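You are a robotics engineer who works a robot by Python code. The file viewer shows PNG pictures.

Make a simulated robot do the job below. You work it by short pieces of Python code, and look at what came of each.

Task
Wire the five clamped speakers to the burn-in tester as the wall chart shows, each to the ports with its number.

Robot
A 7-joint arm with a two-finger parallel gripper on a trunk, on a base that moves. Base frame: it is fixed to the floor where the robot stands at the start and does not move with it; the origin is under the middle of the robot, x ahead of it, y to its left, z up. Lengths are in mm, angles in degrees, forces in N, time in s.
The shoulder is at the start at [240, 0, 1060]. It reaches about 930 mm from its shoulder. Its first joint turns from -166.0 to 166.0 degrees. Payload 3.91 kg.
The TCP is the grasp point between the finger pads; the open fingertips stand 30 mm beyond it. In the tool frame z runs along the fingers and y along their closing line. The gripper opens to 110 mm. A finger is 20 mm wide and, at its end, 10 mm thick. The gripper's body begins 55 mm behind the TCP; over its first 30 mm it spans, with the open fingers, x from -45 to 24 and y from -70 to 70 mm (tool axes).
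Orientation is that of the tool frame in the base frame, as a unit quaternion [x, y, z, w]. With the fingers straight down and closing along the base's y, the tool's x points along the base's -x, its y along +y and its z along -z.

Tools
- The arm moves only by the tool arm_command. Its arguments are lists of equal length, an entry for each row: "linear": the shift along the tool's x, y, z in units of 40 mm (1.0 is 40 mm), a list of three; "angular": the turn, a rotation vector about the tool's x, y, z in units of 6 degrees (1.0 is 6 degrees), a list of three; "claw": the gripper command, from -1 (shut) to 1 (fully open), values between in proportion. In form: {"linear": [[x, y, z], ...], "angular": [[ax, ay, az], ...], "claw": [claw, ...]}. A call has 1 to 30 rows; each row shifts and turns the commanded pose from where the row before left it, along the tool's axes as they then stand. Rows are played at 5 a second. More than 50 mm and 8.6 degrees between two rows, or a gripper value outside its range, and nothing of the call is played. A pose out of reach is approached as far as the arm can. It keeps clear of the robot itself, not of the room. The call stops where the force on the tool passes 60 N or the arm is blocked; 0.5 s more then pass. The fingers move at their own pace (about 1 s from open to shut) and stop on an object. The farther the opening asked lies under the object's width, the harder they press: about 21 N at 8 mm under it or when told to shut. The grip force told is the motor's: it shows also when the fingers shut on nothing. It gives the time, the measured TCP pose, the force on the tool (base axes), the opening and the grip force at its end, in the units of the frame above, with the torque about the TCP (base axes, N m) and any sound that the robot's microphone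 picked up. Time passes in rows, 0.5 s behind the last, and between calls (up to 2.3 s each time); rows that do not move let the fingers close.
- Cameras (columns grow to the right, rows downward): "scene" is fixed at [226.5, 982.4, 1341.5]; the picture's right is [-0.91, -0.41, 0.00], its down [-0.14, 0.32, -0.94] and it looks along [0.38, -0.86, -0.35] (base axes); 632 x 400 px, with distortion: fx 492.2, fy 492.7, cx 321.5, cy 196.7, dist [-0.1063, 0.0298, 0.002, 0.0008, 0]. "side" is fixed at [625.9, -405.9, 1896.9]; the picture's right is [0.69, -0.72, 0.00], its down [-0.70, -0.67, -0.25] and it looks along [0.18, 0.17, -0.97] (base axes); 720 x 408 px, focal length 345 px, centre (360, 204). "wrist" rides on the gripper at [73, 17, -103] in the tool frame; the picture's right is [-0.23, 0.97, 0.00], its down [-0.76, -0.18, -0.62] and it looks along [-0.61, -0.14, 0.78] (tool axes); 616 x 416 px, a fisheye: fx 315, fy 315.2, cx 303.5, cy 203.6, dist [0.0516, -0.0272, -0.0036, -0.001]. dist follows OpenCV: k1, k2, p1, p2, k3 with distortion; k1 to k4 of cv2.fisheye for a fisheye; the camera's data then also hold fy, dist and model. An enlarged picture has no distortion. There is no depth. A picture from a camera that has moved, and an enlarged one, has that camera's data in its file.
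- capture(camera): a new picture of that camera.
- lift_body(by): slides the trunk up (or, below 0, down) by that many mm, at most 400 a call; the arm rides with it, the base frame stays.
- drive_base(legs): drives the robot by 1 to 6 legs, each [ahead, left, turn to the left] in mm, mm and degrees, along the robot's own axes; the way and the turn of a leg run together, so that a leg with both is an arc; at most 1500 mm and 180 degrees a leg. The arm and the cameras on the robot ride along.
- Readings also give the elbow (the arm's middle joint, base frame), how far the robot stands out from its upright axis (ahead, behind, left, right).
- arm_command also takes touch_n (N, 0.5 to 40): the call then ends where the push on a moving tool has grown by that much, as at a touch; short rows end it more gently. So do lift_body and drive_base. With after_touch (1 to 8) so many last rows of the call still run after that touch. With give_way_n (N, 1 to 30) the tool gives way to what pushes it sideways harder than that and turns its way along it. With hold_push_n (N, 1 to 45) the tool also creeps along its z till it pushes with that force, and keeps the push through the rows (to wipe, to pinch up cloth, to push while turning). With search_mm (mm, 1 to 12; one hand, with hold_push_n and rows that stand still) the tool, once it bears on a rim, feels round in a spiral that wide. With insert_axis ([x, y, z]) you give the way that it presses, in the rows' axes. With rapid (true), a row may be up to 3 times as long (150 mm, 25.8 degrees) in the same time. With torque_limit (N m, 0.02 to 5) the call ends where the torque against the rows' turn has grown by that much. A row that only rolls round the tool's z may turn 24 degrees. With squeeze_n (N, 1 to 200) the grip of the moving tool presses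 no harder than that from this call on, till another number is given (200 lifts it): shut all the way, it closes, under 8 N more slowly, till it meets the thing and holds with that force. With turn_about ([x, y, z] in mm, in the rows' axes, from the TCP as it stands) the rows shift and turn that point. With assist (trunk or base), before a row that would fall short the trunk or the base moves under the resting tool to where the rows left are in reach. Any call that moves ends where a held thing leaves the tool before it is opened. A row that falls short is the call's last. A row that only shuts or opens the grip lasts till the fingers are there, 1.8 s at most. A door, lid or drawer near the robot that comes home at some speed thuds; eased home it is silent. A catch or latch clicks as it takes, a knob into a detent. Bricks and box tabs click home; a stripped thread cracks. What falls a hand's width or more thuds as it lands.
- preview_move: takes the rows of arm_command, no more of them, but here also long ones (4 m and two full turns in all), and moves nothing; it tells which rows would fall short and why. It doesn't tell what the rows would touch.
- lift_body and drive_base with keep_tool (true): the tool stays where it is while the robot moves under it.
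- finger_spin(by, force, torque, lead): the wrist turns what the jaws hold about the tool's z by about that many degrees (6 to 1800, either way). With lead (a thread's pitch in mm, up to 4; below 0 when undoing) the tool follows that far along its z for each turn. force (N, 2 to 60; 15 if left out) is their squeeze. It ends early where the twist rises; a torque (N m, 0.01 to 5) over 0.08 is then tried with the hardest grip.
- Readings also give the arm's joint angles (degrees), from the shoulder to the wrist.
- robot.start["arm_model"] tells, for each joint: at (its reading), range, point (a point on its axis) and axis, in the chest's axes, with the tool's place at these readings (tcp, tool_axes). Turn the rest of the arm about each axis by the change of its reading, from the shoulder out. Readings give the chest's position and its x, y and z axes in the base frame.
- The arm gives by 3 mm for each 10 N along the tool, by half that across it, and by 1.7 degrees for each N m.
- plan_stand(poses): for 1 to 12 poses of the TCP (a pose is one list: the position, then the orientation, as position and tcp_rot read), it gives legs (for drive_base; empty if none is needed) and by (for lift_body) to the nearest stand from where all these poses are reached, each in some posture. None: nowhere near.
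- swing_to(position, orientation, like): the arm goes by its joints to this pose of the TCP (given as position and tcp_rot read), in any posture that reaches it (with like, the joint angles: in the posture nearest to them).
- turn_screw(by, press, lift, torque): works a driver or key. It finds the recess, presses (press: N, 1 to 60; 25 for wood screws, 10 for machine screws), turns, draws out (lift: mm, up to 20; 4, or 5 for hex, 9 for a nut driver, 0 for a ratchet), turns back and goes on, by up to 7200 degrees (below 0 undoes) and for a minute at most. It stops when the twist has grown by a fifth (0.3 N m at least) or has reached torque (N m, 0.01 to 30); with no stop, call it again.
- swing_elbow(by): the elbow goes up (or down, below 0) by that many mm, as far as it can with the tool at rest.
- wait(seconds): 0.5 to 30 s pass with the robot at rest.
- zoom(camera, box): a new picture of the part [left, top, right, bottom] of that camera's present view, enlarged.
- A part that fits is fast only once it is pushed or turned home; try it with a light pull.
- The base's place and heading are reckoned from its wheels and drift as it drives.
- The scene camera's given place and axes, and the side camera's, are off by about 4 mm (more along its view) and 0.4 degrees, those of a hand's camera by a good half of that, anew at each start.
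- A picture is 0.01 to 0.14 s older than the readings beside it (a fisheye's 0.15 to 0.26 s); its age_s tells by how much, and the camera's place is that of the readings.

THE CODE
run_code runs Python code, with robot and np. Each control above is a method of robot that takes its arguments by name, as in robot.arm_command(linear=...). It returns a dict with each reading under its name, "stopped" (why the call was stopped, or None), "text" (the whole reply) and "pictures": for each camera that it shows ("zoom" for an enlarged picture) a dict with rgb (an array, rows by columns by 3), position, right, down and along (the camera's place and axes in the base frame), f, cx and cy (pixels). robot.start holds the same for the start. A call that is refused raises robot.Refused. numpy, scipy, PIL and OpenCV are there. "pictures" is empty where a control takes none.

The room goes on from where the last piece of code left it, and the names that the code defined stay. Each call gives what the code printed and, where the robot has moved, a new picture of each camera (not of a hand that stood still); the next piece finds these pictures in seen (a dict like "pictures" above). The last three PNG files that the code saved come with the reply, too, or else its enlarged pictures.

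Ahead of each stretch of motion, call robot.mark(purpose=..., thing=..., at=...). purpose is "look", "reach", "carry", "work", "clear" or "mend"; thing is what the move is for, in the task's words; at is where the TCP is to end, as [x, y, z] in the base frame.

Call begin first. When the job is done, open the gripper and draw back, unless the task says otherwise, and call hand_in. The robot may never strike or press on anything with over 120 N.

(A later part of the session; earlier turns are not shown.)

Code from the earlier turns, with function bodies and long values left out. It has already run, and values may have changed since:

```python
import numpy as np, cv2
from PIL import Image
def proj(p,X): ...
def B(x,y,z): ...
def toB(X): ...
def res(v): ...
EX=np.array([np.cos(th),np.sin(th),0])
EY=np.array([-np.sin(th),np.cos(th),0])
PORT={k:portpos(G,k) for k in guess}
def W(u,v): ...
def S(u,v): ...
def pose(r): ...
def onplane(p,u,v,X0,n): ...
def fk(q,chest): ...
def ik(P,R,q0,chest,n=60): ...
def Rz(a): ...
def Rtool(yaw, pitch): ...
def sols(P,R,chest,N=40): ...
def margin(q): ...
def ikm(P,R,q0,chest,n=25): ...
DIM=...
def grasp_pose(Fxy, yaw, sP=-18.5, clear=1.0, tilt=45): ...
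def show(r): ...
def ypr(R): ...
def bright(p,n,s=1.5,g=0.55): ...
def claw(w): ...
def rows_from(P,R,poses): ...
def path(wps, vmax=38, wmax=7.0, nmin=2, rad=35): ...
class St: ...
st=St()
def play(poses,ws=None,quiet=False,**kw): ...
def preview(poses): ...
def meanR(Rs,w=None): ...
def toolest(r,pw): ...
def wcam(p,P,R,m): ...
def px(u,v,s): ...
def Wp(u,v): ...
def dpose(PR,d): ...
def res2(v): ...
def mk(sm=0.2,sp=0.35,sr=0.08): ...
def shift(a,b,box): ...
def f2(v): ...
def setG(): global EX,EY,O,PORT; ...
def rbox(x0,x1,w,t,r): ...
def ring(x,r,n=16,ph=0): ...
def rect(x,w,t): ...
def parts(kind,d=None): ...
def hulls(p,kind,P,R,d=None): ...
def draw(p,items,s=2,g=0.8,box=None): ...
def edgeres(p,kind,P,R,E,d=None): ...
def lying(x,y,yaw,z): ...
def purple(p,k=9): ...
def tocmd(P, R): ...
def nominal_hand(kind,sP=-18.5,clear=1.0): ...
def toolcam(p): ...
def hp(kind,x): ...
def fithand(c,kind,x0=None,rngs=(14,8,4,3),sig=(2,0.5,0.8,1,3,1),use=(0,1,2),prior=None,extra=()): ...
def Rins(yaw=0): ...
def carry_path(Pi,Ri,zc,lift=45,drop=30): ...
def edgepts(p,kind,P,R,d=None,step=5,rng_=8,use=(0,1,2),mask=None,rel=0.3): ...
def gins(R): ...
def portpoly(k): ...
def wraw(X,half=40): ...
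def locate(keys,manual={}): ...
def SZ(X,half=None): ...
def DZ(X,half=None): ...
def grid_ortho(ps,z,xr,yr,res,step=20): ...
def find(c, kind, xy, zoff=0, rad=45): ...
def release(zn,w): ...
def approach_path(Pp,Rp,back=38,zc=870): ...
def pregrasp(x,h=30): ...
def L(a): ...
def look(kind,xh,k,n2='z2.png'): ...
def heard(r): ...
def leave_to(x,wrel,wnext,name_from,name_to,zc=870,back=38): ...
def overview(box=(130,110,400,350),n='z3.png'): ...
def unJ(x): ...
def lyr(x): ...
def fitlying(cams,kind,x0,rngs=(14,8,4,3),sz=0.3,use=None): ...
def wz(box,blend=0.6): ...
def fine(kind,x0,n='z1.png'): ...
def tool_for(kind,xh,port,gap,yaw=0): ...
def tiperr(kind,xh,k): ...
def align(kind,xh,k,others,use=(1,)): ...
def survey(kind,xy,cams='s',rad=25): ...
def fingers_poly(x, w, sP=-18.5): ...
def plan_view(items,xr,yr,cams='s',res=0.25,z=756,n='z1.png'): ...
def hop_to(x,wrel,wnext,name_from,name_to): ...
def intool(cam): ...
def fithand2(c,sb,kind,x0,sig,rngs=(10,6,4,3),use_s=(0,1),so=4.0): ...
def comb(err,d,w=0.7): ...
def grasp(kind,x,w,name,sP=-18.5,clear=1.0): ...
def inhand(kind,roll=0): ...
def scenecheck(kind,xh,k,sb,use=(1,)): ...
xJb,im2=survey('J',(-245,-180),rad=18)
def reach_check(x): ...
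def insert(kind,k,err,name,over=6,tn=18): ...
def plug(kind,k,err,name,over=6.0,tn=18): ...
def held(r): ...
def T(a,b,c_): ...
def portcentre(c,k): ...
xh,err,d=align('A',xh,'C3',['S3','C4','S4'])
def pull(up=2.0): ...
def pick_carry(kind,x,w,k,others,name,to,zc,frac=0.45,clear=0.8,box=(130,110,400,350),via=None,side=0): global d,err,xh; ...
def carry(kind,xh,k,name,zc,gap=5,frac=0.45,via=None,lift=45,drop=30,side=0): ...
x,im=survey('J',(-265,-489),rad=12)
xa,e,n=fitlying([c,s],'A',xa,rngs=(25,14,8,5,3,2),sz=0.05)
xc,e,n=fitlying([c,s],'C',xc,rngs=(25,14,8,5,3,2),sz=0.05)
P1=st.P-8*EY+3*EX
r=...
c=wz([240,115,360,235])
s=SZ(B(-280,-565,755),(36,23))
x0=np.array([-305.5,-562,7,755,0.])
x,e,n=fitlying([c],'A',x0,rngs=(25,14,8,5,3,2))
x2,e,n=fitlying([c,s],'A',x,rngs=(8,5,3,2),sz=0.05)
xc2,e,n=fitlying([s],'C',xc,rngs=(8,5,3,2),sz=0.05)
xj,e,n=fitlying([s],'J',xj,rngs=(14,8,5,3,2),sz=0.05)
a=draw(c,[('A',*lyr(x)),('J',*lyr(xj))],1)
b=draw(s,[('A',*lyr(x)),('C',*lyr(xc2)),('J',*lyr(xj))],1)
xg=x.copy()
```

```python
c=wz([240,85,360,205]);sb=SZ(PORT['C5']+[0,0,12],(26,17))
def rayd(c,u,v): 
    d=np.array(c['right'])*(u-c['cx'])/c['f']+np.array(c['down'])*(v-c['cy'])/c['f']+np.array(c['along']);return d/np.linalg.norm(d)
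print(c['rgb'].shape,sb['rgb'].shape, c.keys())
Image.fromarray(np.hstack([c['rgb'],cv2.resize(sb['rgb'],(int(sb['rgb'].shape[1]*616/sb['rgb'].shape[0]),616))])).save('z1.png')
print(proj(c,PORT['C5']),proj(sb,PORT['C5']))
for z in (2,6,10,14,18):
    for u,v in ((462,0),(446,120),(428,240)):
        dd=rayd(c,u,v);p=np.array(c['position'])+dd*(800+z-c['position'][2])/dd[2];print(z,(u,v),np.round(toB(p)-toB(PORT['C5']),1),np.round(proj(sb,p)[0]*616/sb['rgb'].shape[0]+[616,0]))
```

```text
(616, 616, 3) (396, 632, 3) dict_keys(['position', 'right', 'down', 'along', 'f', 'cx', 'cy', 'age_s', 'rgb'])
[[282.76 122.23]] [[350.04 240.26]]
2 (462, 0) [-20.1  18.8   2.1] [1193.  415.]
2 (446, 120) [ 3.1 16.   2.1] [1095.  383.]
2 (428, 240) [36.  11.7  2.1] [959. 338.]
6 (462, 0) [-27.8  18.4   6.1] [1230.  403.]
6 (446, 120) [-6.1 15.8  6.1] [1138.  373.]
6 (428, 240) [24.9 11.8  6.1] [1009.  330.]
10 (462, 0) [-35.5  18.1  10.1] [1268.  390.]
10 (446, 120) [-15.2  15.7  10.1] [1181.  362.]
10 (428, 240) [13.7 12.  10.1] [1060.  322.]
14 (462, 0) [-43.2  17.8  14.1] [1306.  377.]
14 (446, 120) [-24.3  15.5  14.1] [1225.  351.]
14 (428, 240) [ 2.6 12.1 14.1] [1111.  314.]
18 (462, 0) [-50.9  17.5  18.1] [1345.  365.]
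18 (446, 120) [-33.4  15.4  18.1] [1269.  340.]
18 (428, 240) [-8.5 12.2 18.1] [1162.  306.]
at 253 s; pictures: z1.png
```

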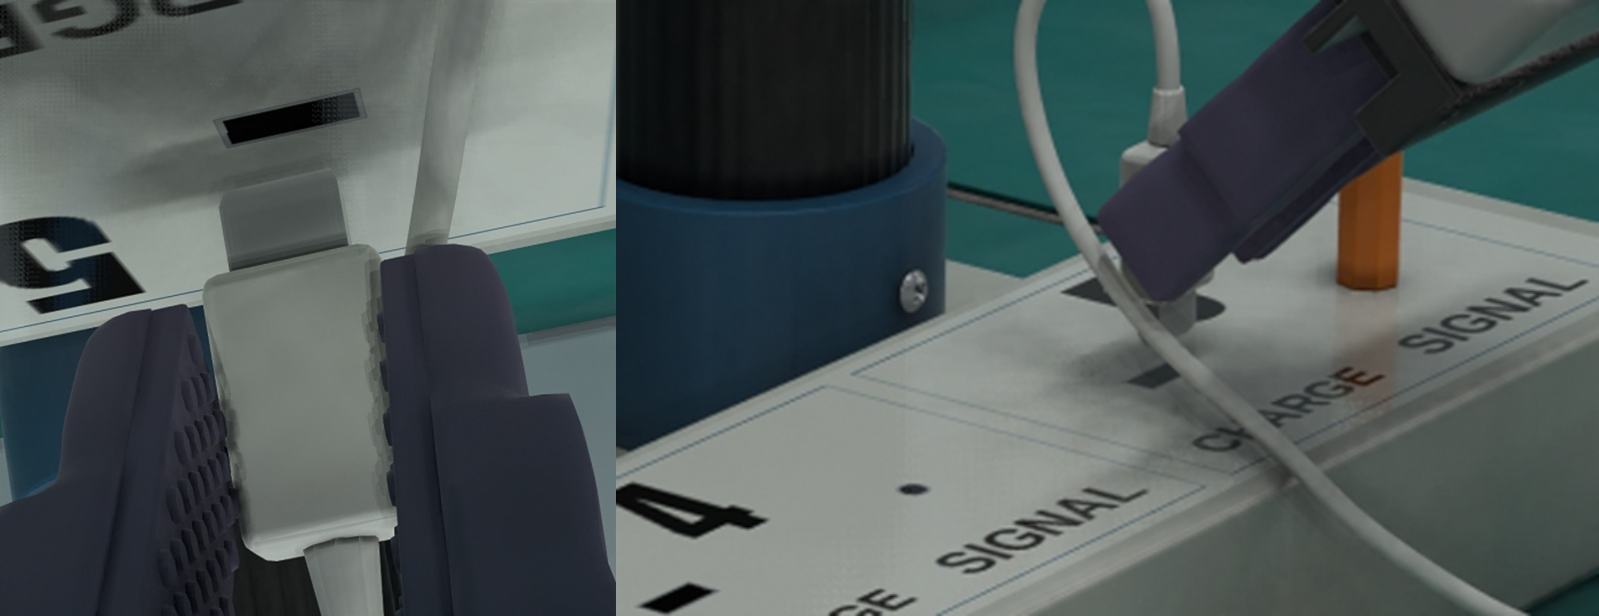

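```python
r=plug('A','C5',comb(err,d,0.3),'white lead 5, USB-A plug into CHARGE 5',over=5.5)
print(held(r))
```

```text
t 254.9 stop None B [ -23.82 -526.93  832.  ] yaw/pitch/roll [ 1.49 45.61 -0.15] F [-0.6, -0.3, 8.7] w 16.7 20.8 q [  98   90 -102   98   70  -36   25]
  read-cmd [ 0.28 -1.6   6.24] [-0.38 -0.72 -0.29]
['heard: snap', 'stops so far: 1, the hardest at 60 N']
t 256.0 stop None B [ -23.31 -526.9   832.3 ] yaw/pitch/roll [ 1.47 44.72  0.  ] F [0.0, -1.1, -2.2] w 16.7 20.8 q [  97   90 -102   98   70  -36   25]
  read-cmd [ 0.78 -1.57 -0.16] [-0.07  0.12 -0.2 ]
['stops so far: 1, the hardest at 60 N'] mean [0.25, -0.1, -1.88]
t 256.7 stop None B [ -22.79 -527.7   832.3 ] yaw/pitch/roll [ 1.54 44.52 -0.18] F [-0.5, -0.5, -7.8] w 16.7 21.0 q [  97   90 -102   98   71  -36   25]
  read-cmd [ 1.3  -2.36 -1.46] [-0.15  0.34 -0.25]
['stops so far: 1, the hardest at 60 N'] mean [-0.12, -0.22, -6.3]
True
at 257 s; pictures: scene, wrist, side, z2.png
```

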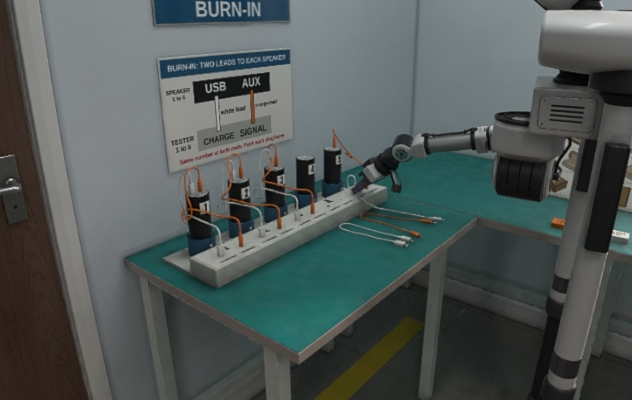

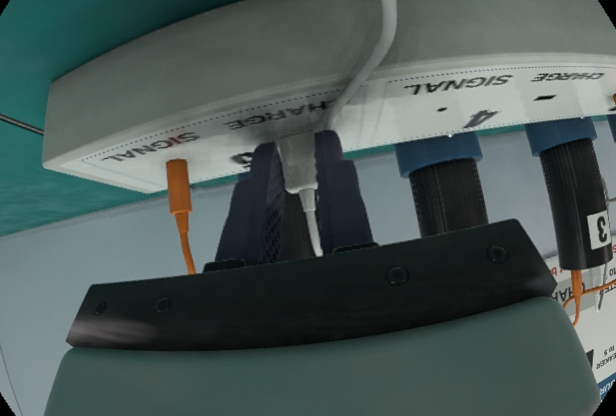

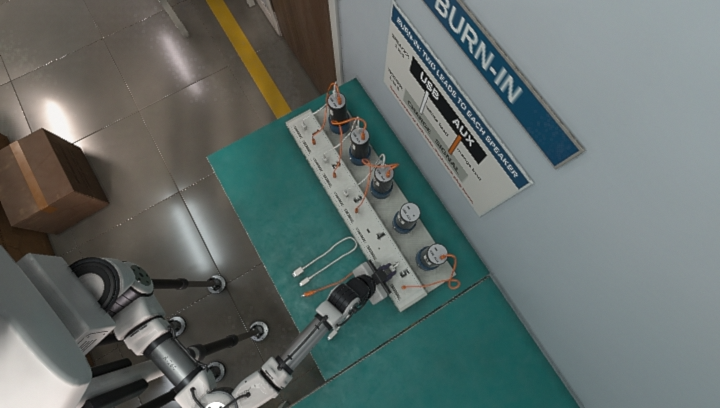

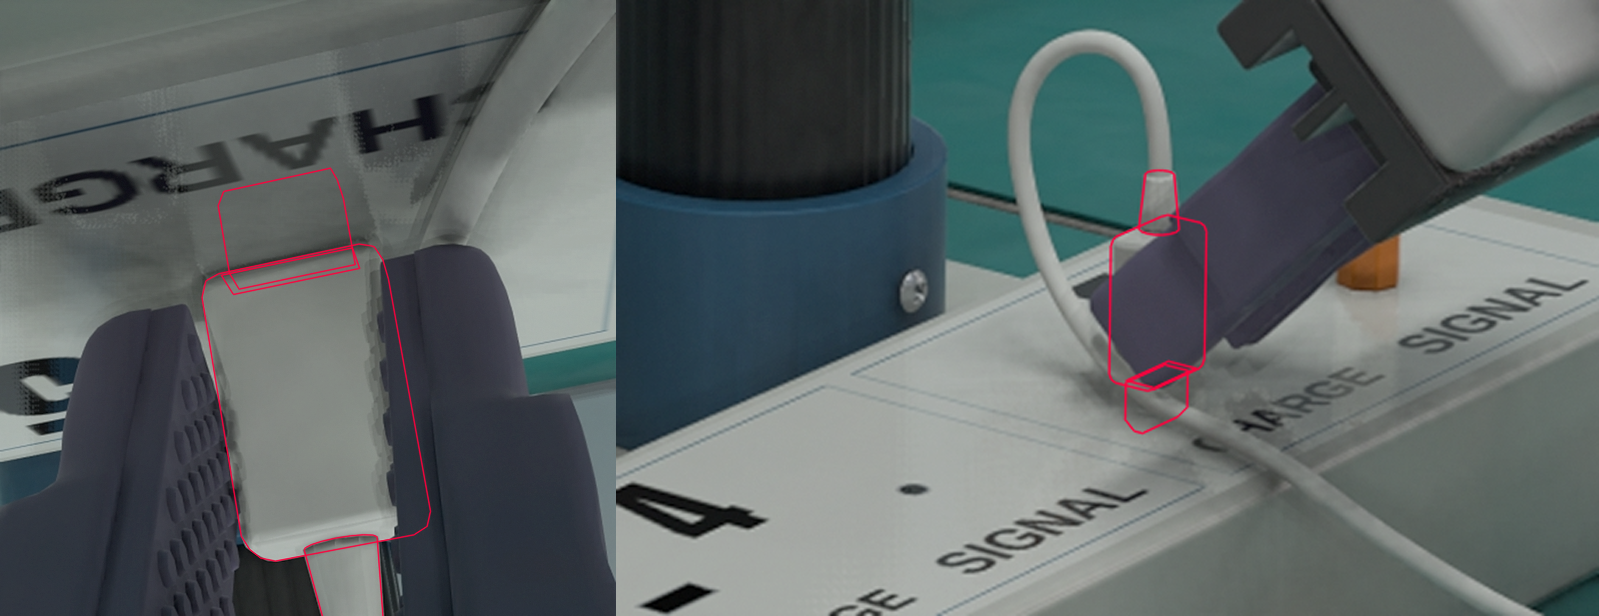

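```python
x,im=survey('C',(-282,-585),rad=22);xj,im2=survey('J',(-246,-560),rad=15)
Image.fromarray(np.hstack([im,im2])).save('z2.png')
plan_view(fingers_poly(x,20),(-335,-45),(-640,-420),cams='s',res=0.3,z=753,n='z1.png')
```

```text
Traceback (most recent call last):
  File "code96", line 1, in <module>
    x,im=survey('C',(-282,-585),rad=22);xj,im2=survey('J',(-246,-560),rad=15)
         ~~~~~~^^^^^^^^^^^^^^^^^^^^^^^^
  File "code44", line 6, in survey
    x0=find(cs[0],kind,np.array(xy,float),rad=rad)
  File "code30", line 23, in find
    X=best[1];sco=[];teal=(rgb[...,1]>1.3*rgb[...,0])
      ~~~~^^^
TypeError: 'NoneType' object is not subscriptable
at 257 s; pictures: 717_zoom.png
```

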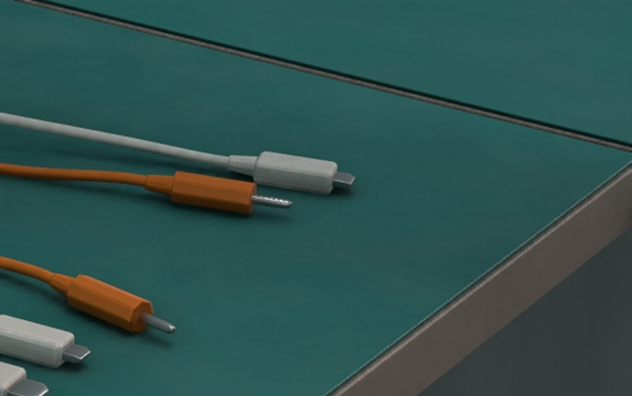

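```python
s=SZ(B(-282,-585,755),(36,23))
def onz(c,u,v,z): 
    dd=rayd(c,u,v);return toB(np.array(c['position'])+dd*(z-c['position'][2])/dd[2])
def seed(c,kind,front,tail):
    z=750+DIM[kind]['t']/2;a=onz(c,*front,z);b=onz(c,*tail,z);return np.array([a[0],a[1],np.degrees(np.arctan2(b[1]-a[1],b[0]-a[0])),z,0.])
x0=seed(s,'C',(335,178),(230,160));print(x0)
x,e,n=fitlying([s],'C',x0,rngs=(8,5,3,2),sz=0.05);print('C',x,e,n)
xj,e,n=fitlying([s],'J',seed(s,'J',(253,198),(146,180)),rngs=(8,5,3,2),sz=0.05);print('J',xj,e,n)
Image.fromarray(draw(s,[('C',*lyr(x)),('J',*lyr(xj))],2)).save('z2.png')
plan_view(fingers_poly(x,20),(-335,-45),(-640,-420),cams='s',res=0.3,z=753,n='z1.png')
```

```text
[-272.37 -603.61   12.44  754.5     0.  ]
C [-272.92 -601.22   11.97  754.5     9.96] 0.34632098211422757 70
J [-259.58 -563.48   10.66  755.74    0.38] 0.3533836125384664 46
at 257 s; pictures: z2.png, z1.png
```

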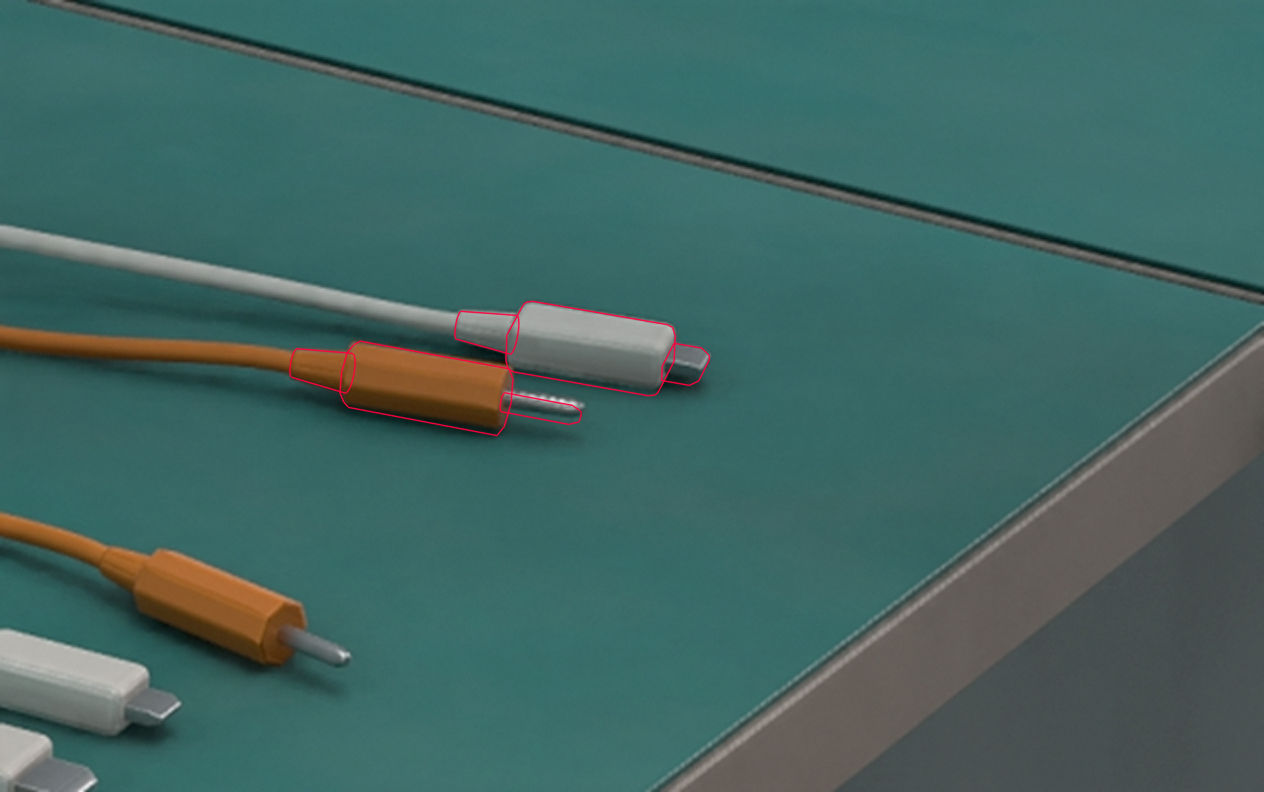

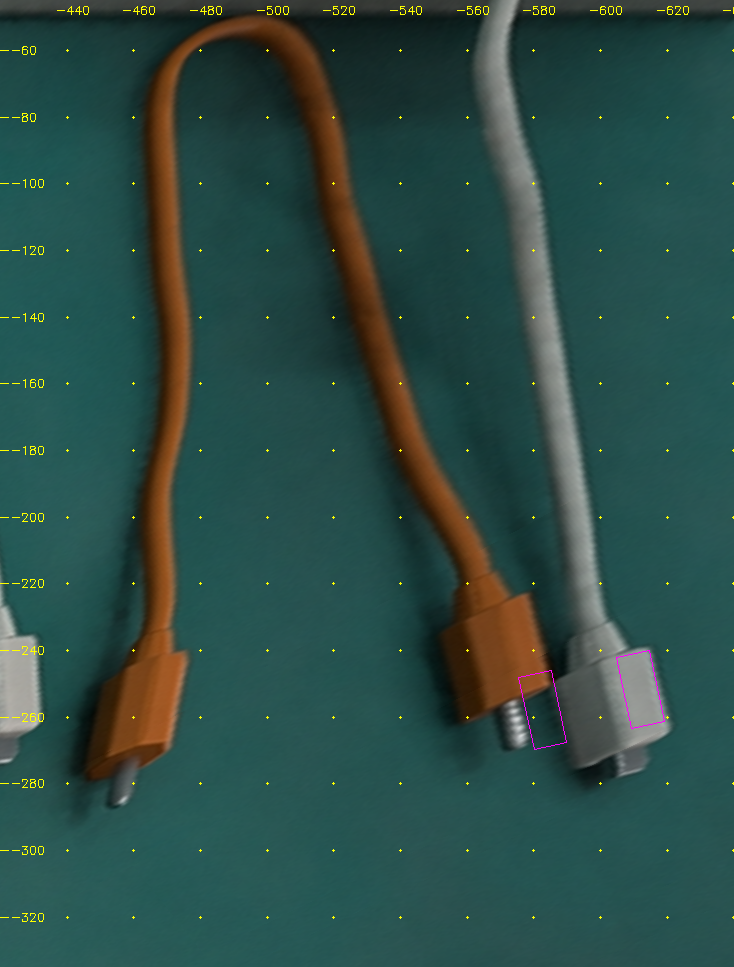

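```python
r=leave_to(x,24,21,'white lead 5, USB-A plug','white lead 5, USB-C plug',zc=870)
if r is not None:
    x=fine('C',x);overview((290,120,490,270))
```

```text
released 23.8 [1.3, 0.2, -0.2] ['stops so far: 1, the hardest at 60 N']
t 261.7 stop None B [-239.37 -595.48  811.4 ] yaw/pitch/roll [ 11.45 -44.81  -0.49] F [0.3, 0.5, 0.5] w 20.8 0.0 q [  80  102 -122   78  104 -106   -7]
  read-cmd [ 1.62 -1.04  2.12] [-0.36 -0.17 -0.17]
['stops so far: 1, the hardest at 60 N']
fine [-270.74 -603.05   17.63  754.48    2.27] 0.28 149 moved [ 2.18 -1.83  5.66]
at 262 s; pictures: scene, wrist, side, z1.png, z3.png
```

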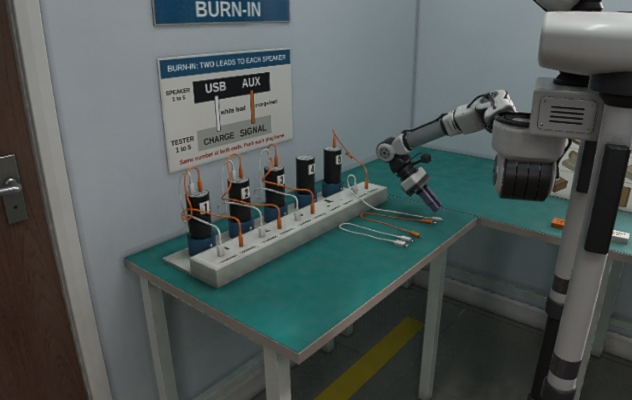

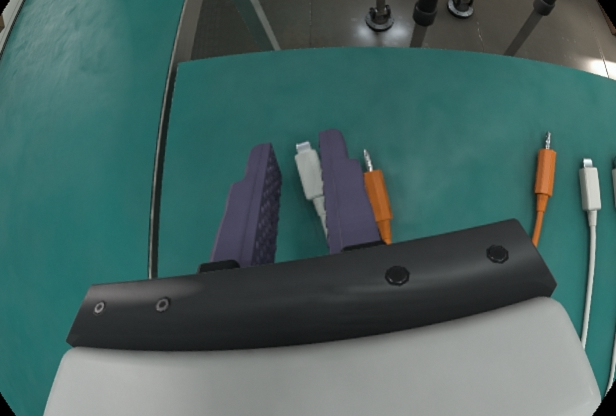

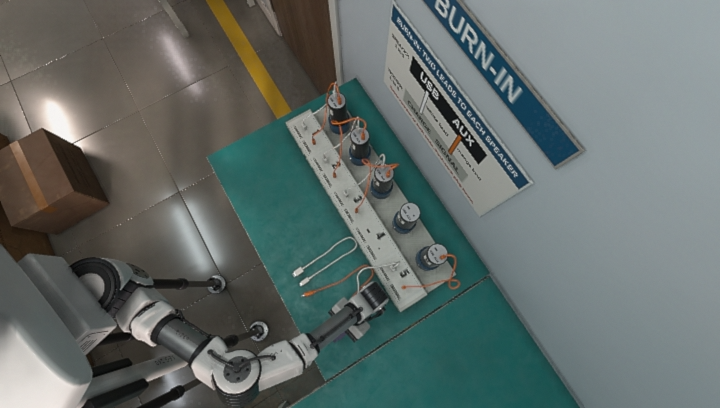

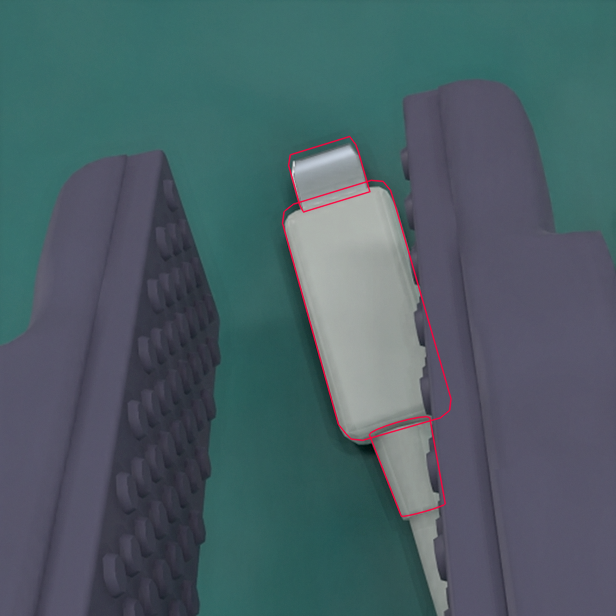

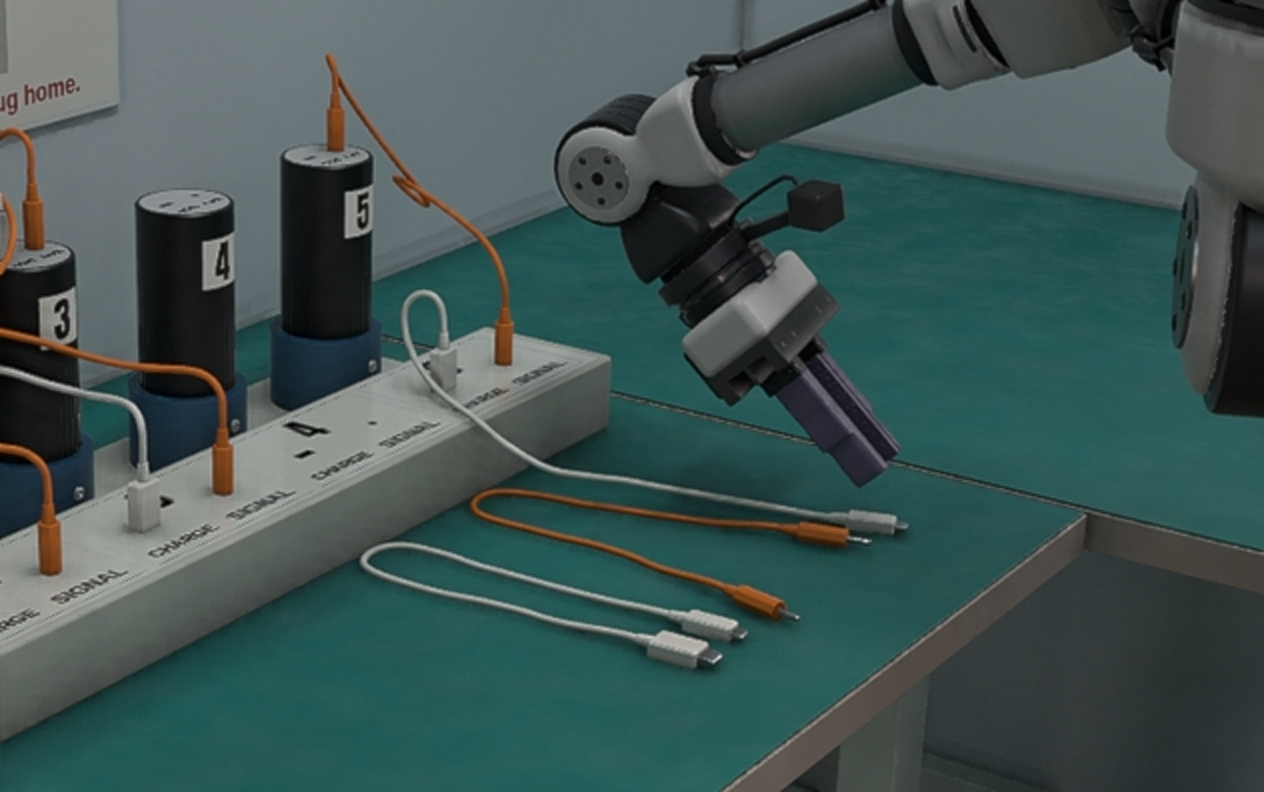

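```python
c=wz([240,115,360,235]);s=SZ(B(-260,-600,755),(36,23))
x2,e,n=fitlying([c],'C',x,rngs=(8,5,3,2));print(x2,e,n)
x3,e,n=fitlying([c,s],'C',x2,rngs=(8,5,3,2),sz=0.05);print(x3,e,n)
Image.fromarray(np.hstack([draw(c,[('C',*lyr(x3))],1),cv2.resize(draw(s,[('C',*lyr(x3))],2),(983,616))])).save('z1.png')
```

```text
[-269.81 -602.77   17.83  754.47    1.6 ] 0.1719644597818778 175
[-269.79 -602.76   17.83  754.52    1.56] 0.33430483403394007 245
at 262 s; pictures: z1.png
```

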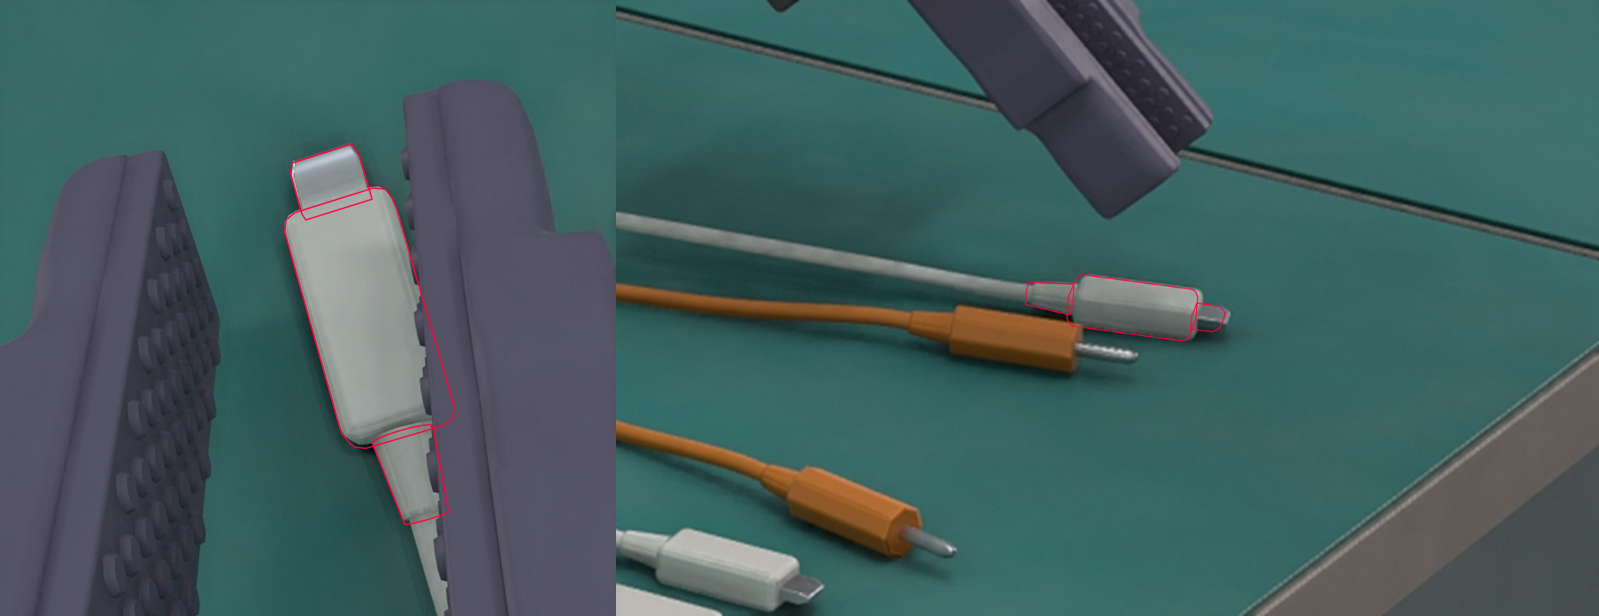

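```python
x=x3
pick_carry('C',x,21,'U5',['A4','U4'],'white lead 5, USB-C plug','USB of speaker 5',zc=975,clear=0.8,box=(270,100,470,260),via=3)
```

```text
move [  1.12   2.64 -30.82]
t 264.4 stop None B [-238.18 -593.31  779.6 ] yaw/pitch/roll [ 17.96 -44.92  -0.04] F [0.5, -0.3, 0.4] w 11.8 21.0 q [  79  100 -125   79  100 -103  -10]
  read-cmd [ 1.69 -1.51  1.14] [-0.42 -0.23  0.  ]
inhand [ 0.95  0.2  -1.89  2.47 -0.01 -0.01] 0.25 199 | two cams [ 1.01  0.21 -2.03  2.17 -0.05 -0.03  0.84 -6.82] 0.32 [194, 58] | plug [-270.59 -603.52  752.8 ] tool [ 17.94 -44.96  -0.02]
t 268.5 stop None B [  95.14 -548.66  971.5 ] yaw/pitch/roll [ 1.21 45.15 -0.34] F [-0.6, 0.2, 0.1] w 11.8 21.5 q [ 79  97 -90  70  92 -47   6]
  read-cmd [-0.42 -1.73  1.99] [-0.26 -0.08 -0.26]
['stops so far: 1, the hardest at 60 N']
U5 area 0.89 dpx [ 3.25 -3.63]
A4 area 1.04 dpx [-1.31 -1.2 ]
U4 area 0.93 dpx [-1.2  -1.03]
pose corr [-0.4  -0.17  0.37] [-0.02  0.01 -0.02] res [-0.3  0.2  0.6 -0.3 -0.4  0.2]
inhand now [ 0.6  -0.01 -0.93  1.26 -0.03  0.08] 0.63 170
tip err [-0.63 -2.09  7.13] lean ex,ey / yaw [ 0.2  -0.36 -0.25]
scene: port px [-0.03 -3.13] area 1.41 depth shift along wrist ray [-0.29] 4
at 269 s; pictures: scene, wrist, side, z2.png, z1.png, z3.png
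```

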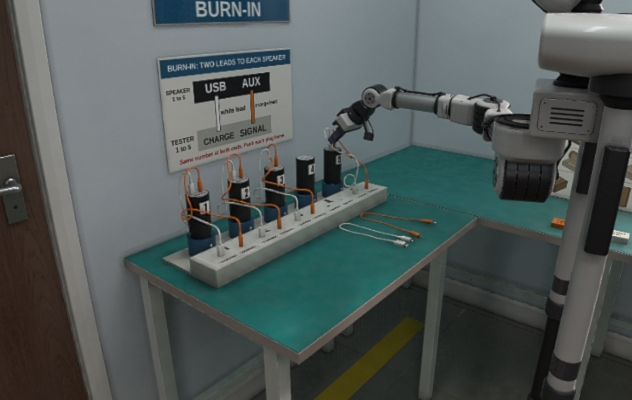

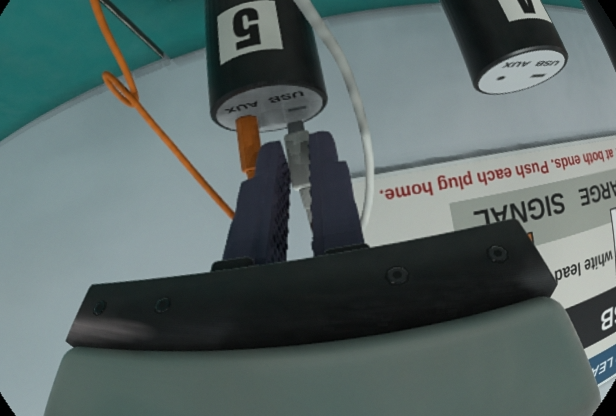

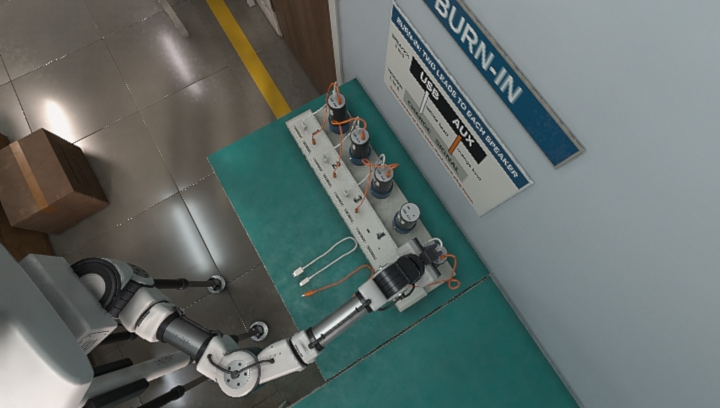

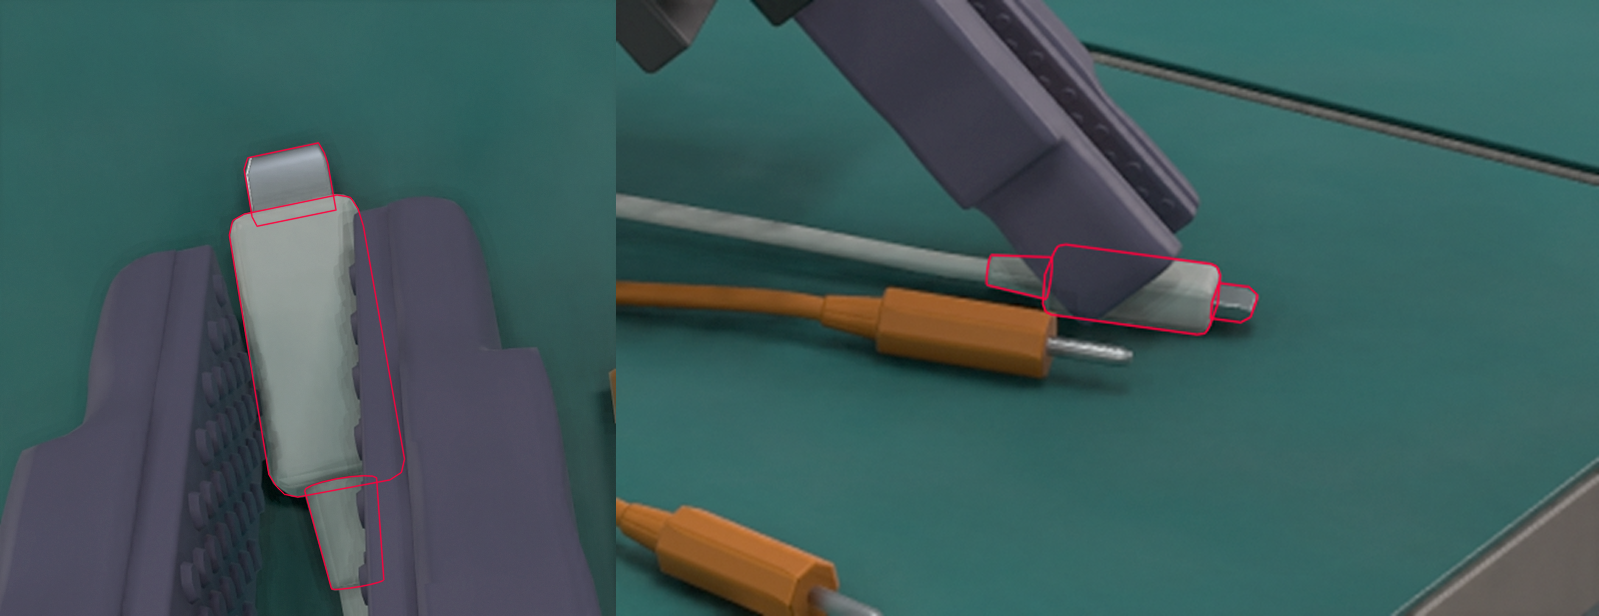

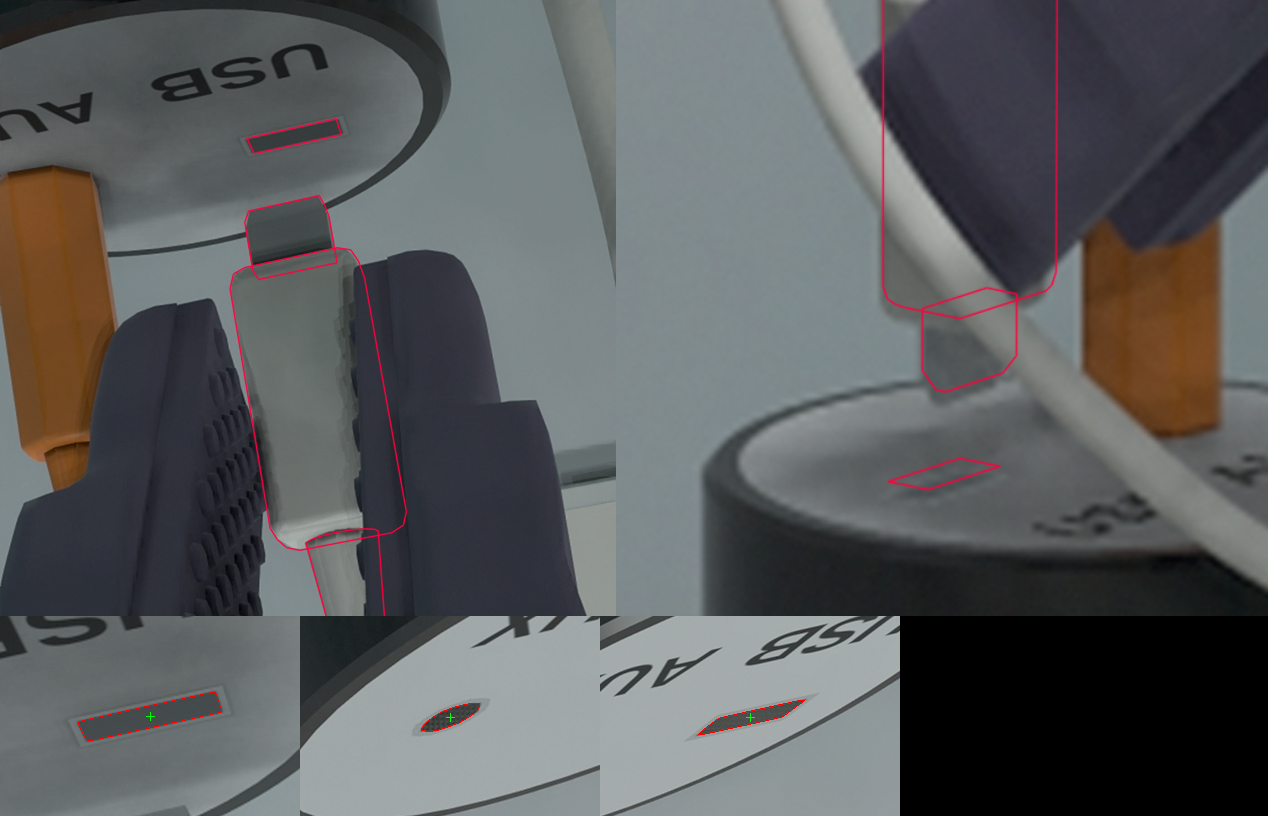

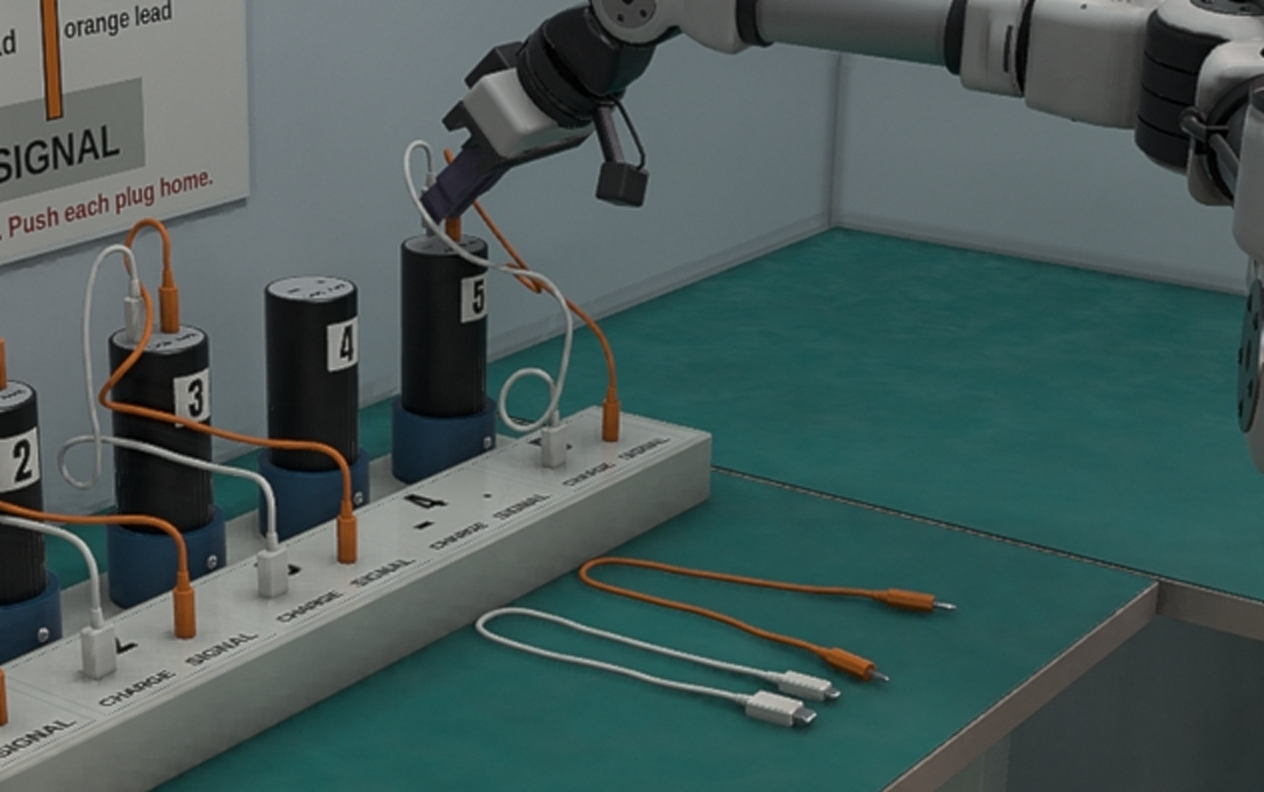

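```python
sb=SZ(PORT['U5']+[0,0,8],(26,17));Ph,Rh=hp('C',xh)
u,v=proj(sb,PORT['U5']+[0,0,8])[0]
box=(u-70,v-75,u+70,v+65)
a=draw(sb,[('C',st.Pa+st.Ra@Ph,st.Ra@Rh),portpoly('U5')],5,box=box)
raw=sb['rgb'][int(box[1]):int(box[3]),int(box[0]):int(box[2])].astype(float)
raw=np.clip((raw-55)*2.8,0,255).astype(np.uint8);raw=cv2.resize(raw,(a.shape[1],a.shape[0]),interpolation=cv2.INTER_CUBIC)
Image.fromarray(np.hstack([a,raw])).save('z1.png');print(a.shape, np.linalg.norm(proj(sb,PORT['U5']+[0,0,1])[0]-proj(sb,PORT['U5'])[0])*5,'px/mm')
```

```text
(700, 700, 3) 16.946356433411996 px/mm
at 269 s; pictures: z1.png
```

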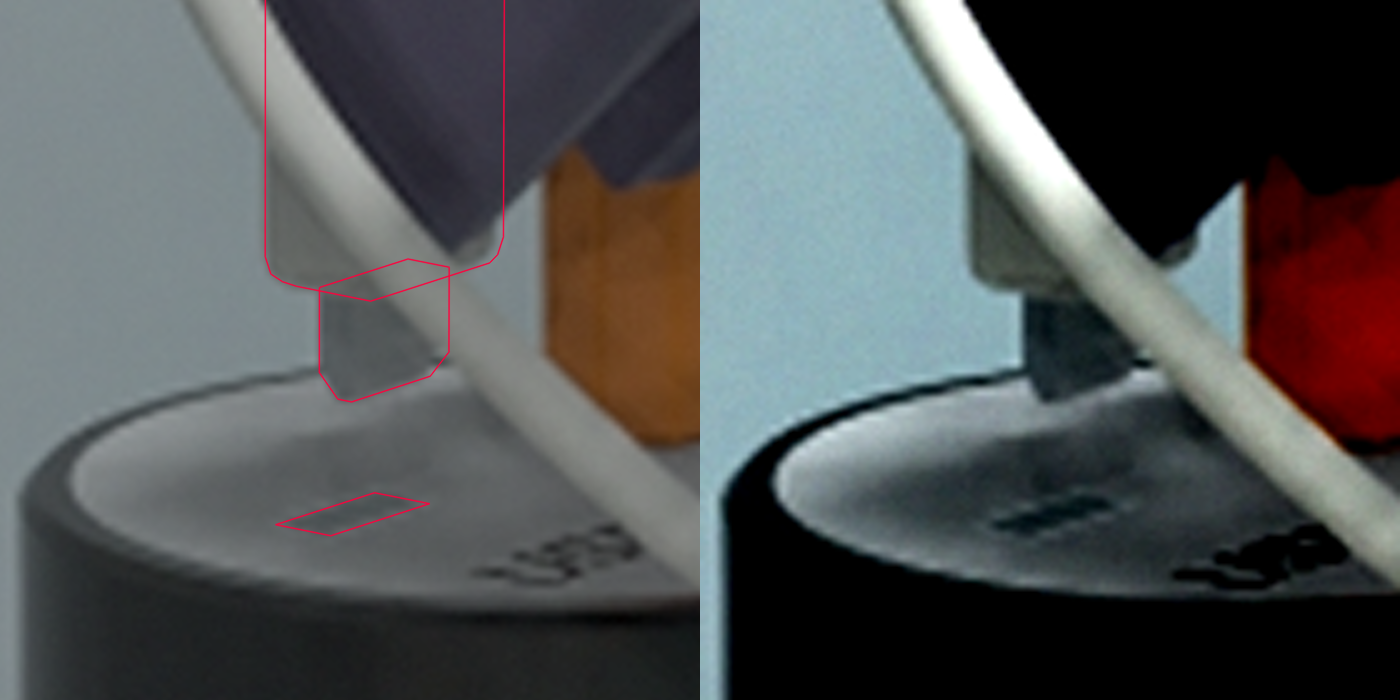

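```python
r=plug('C','U5',comb(err,d,0.0),'white lead 5, USB-C plug into USB of speaker 5',over=6.5)
print(held(r));overview((290,110,420,210))
```

```text
t 270.6 stop None B [  94.8  -546.99  959.2 ] yaw/pitch/roll [ 1.35 46.02 -0.17] F [-0.8, 0.7, 9.7] w 11.8 20.7 q [ 80  96 -91  70  91 -45   7]
  read-cmd [-1.38 -2.15  9.82] [-0.35 -0.95 -0.01]
['heard: snap', 'stops so far: 1, the hardest at 60 N']
t 271.4 stop None B [  94.65 -546.82  959.  ] yaw/pitch/roll [ 1.19 44.78 -0.25] F [-2.3, -0.5, -3.8] w 11.8 21.6 q [ 79  96 -91  70  91 -46   6]
  read-cmd [-1.53 -1.98  0.92] [-0.12  0.26 -0.22]
['stops so far: 1, the hardest at 60 N'] mean [-1.71, 0.31, -3.01]
True
at 271 s; pictures: scene, wrist, side, z2.png, z3.png
```

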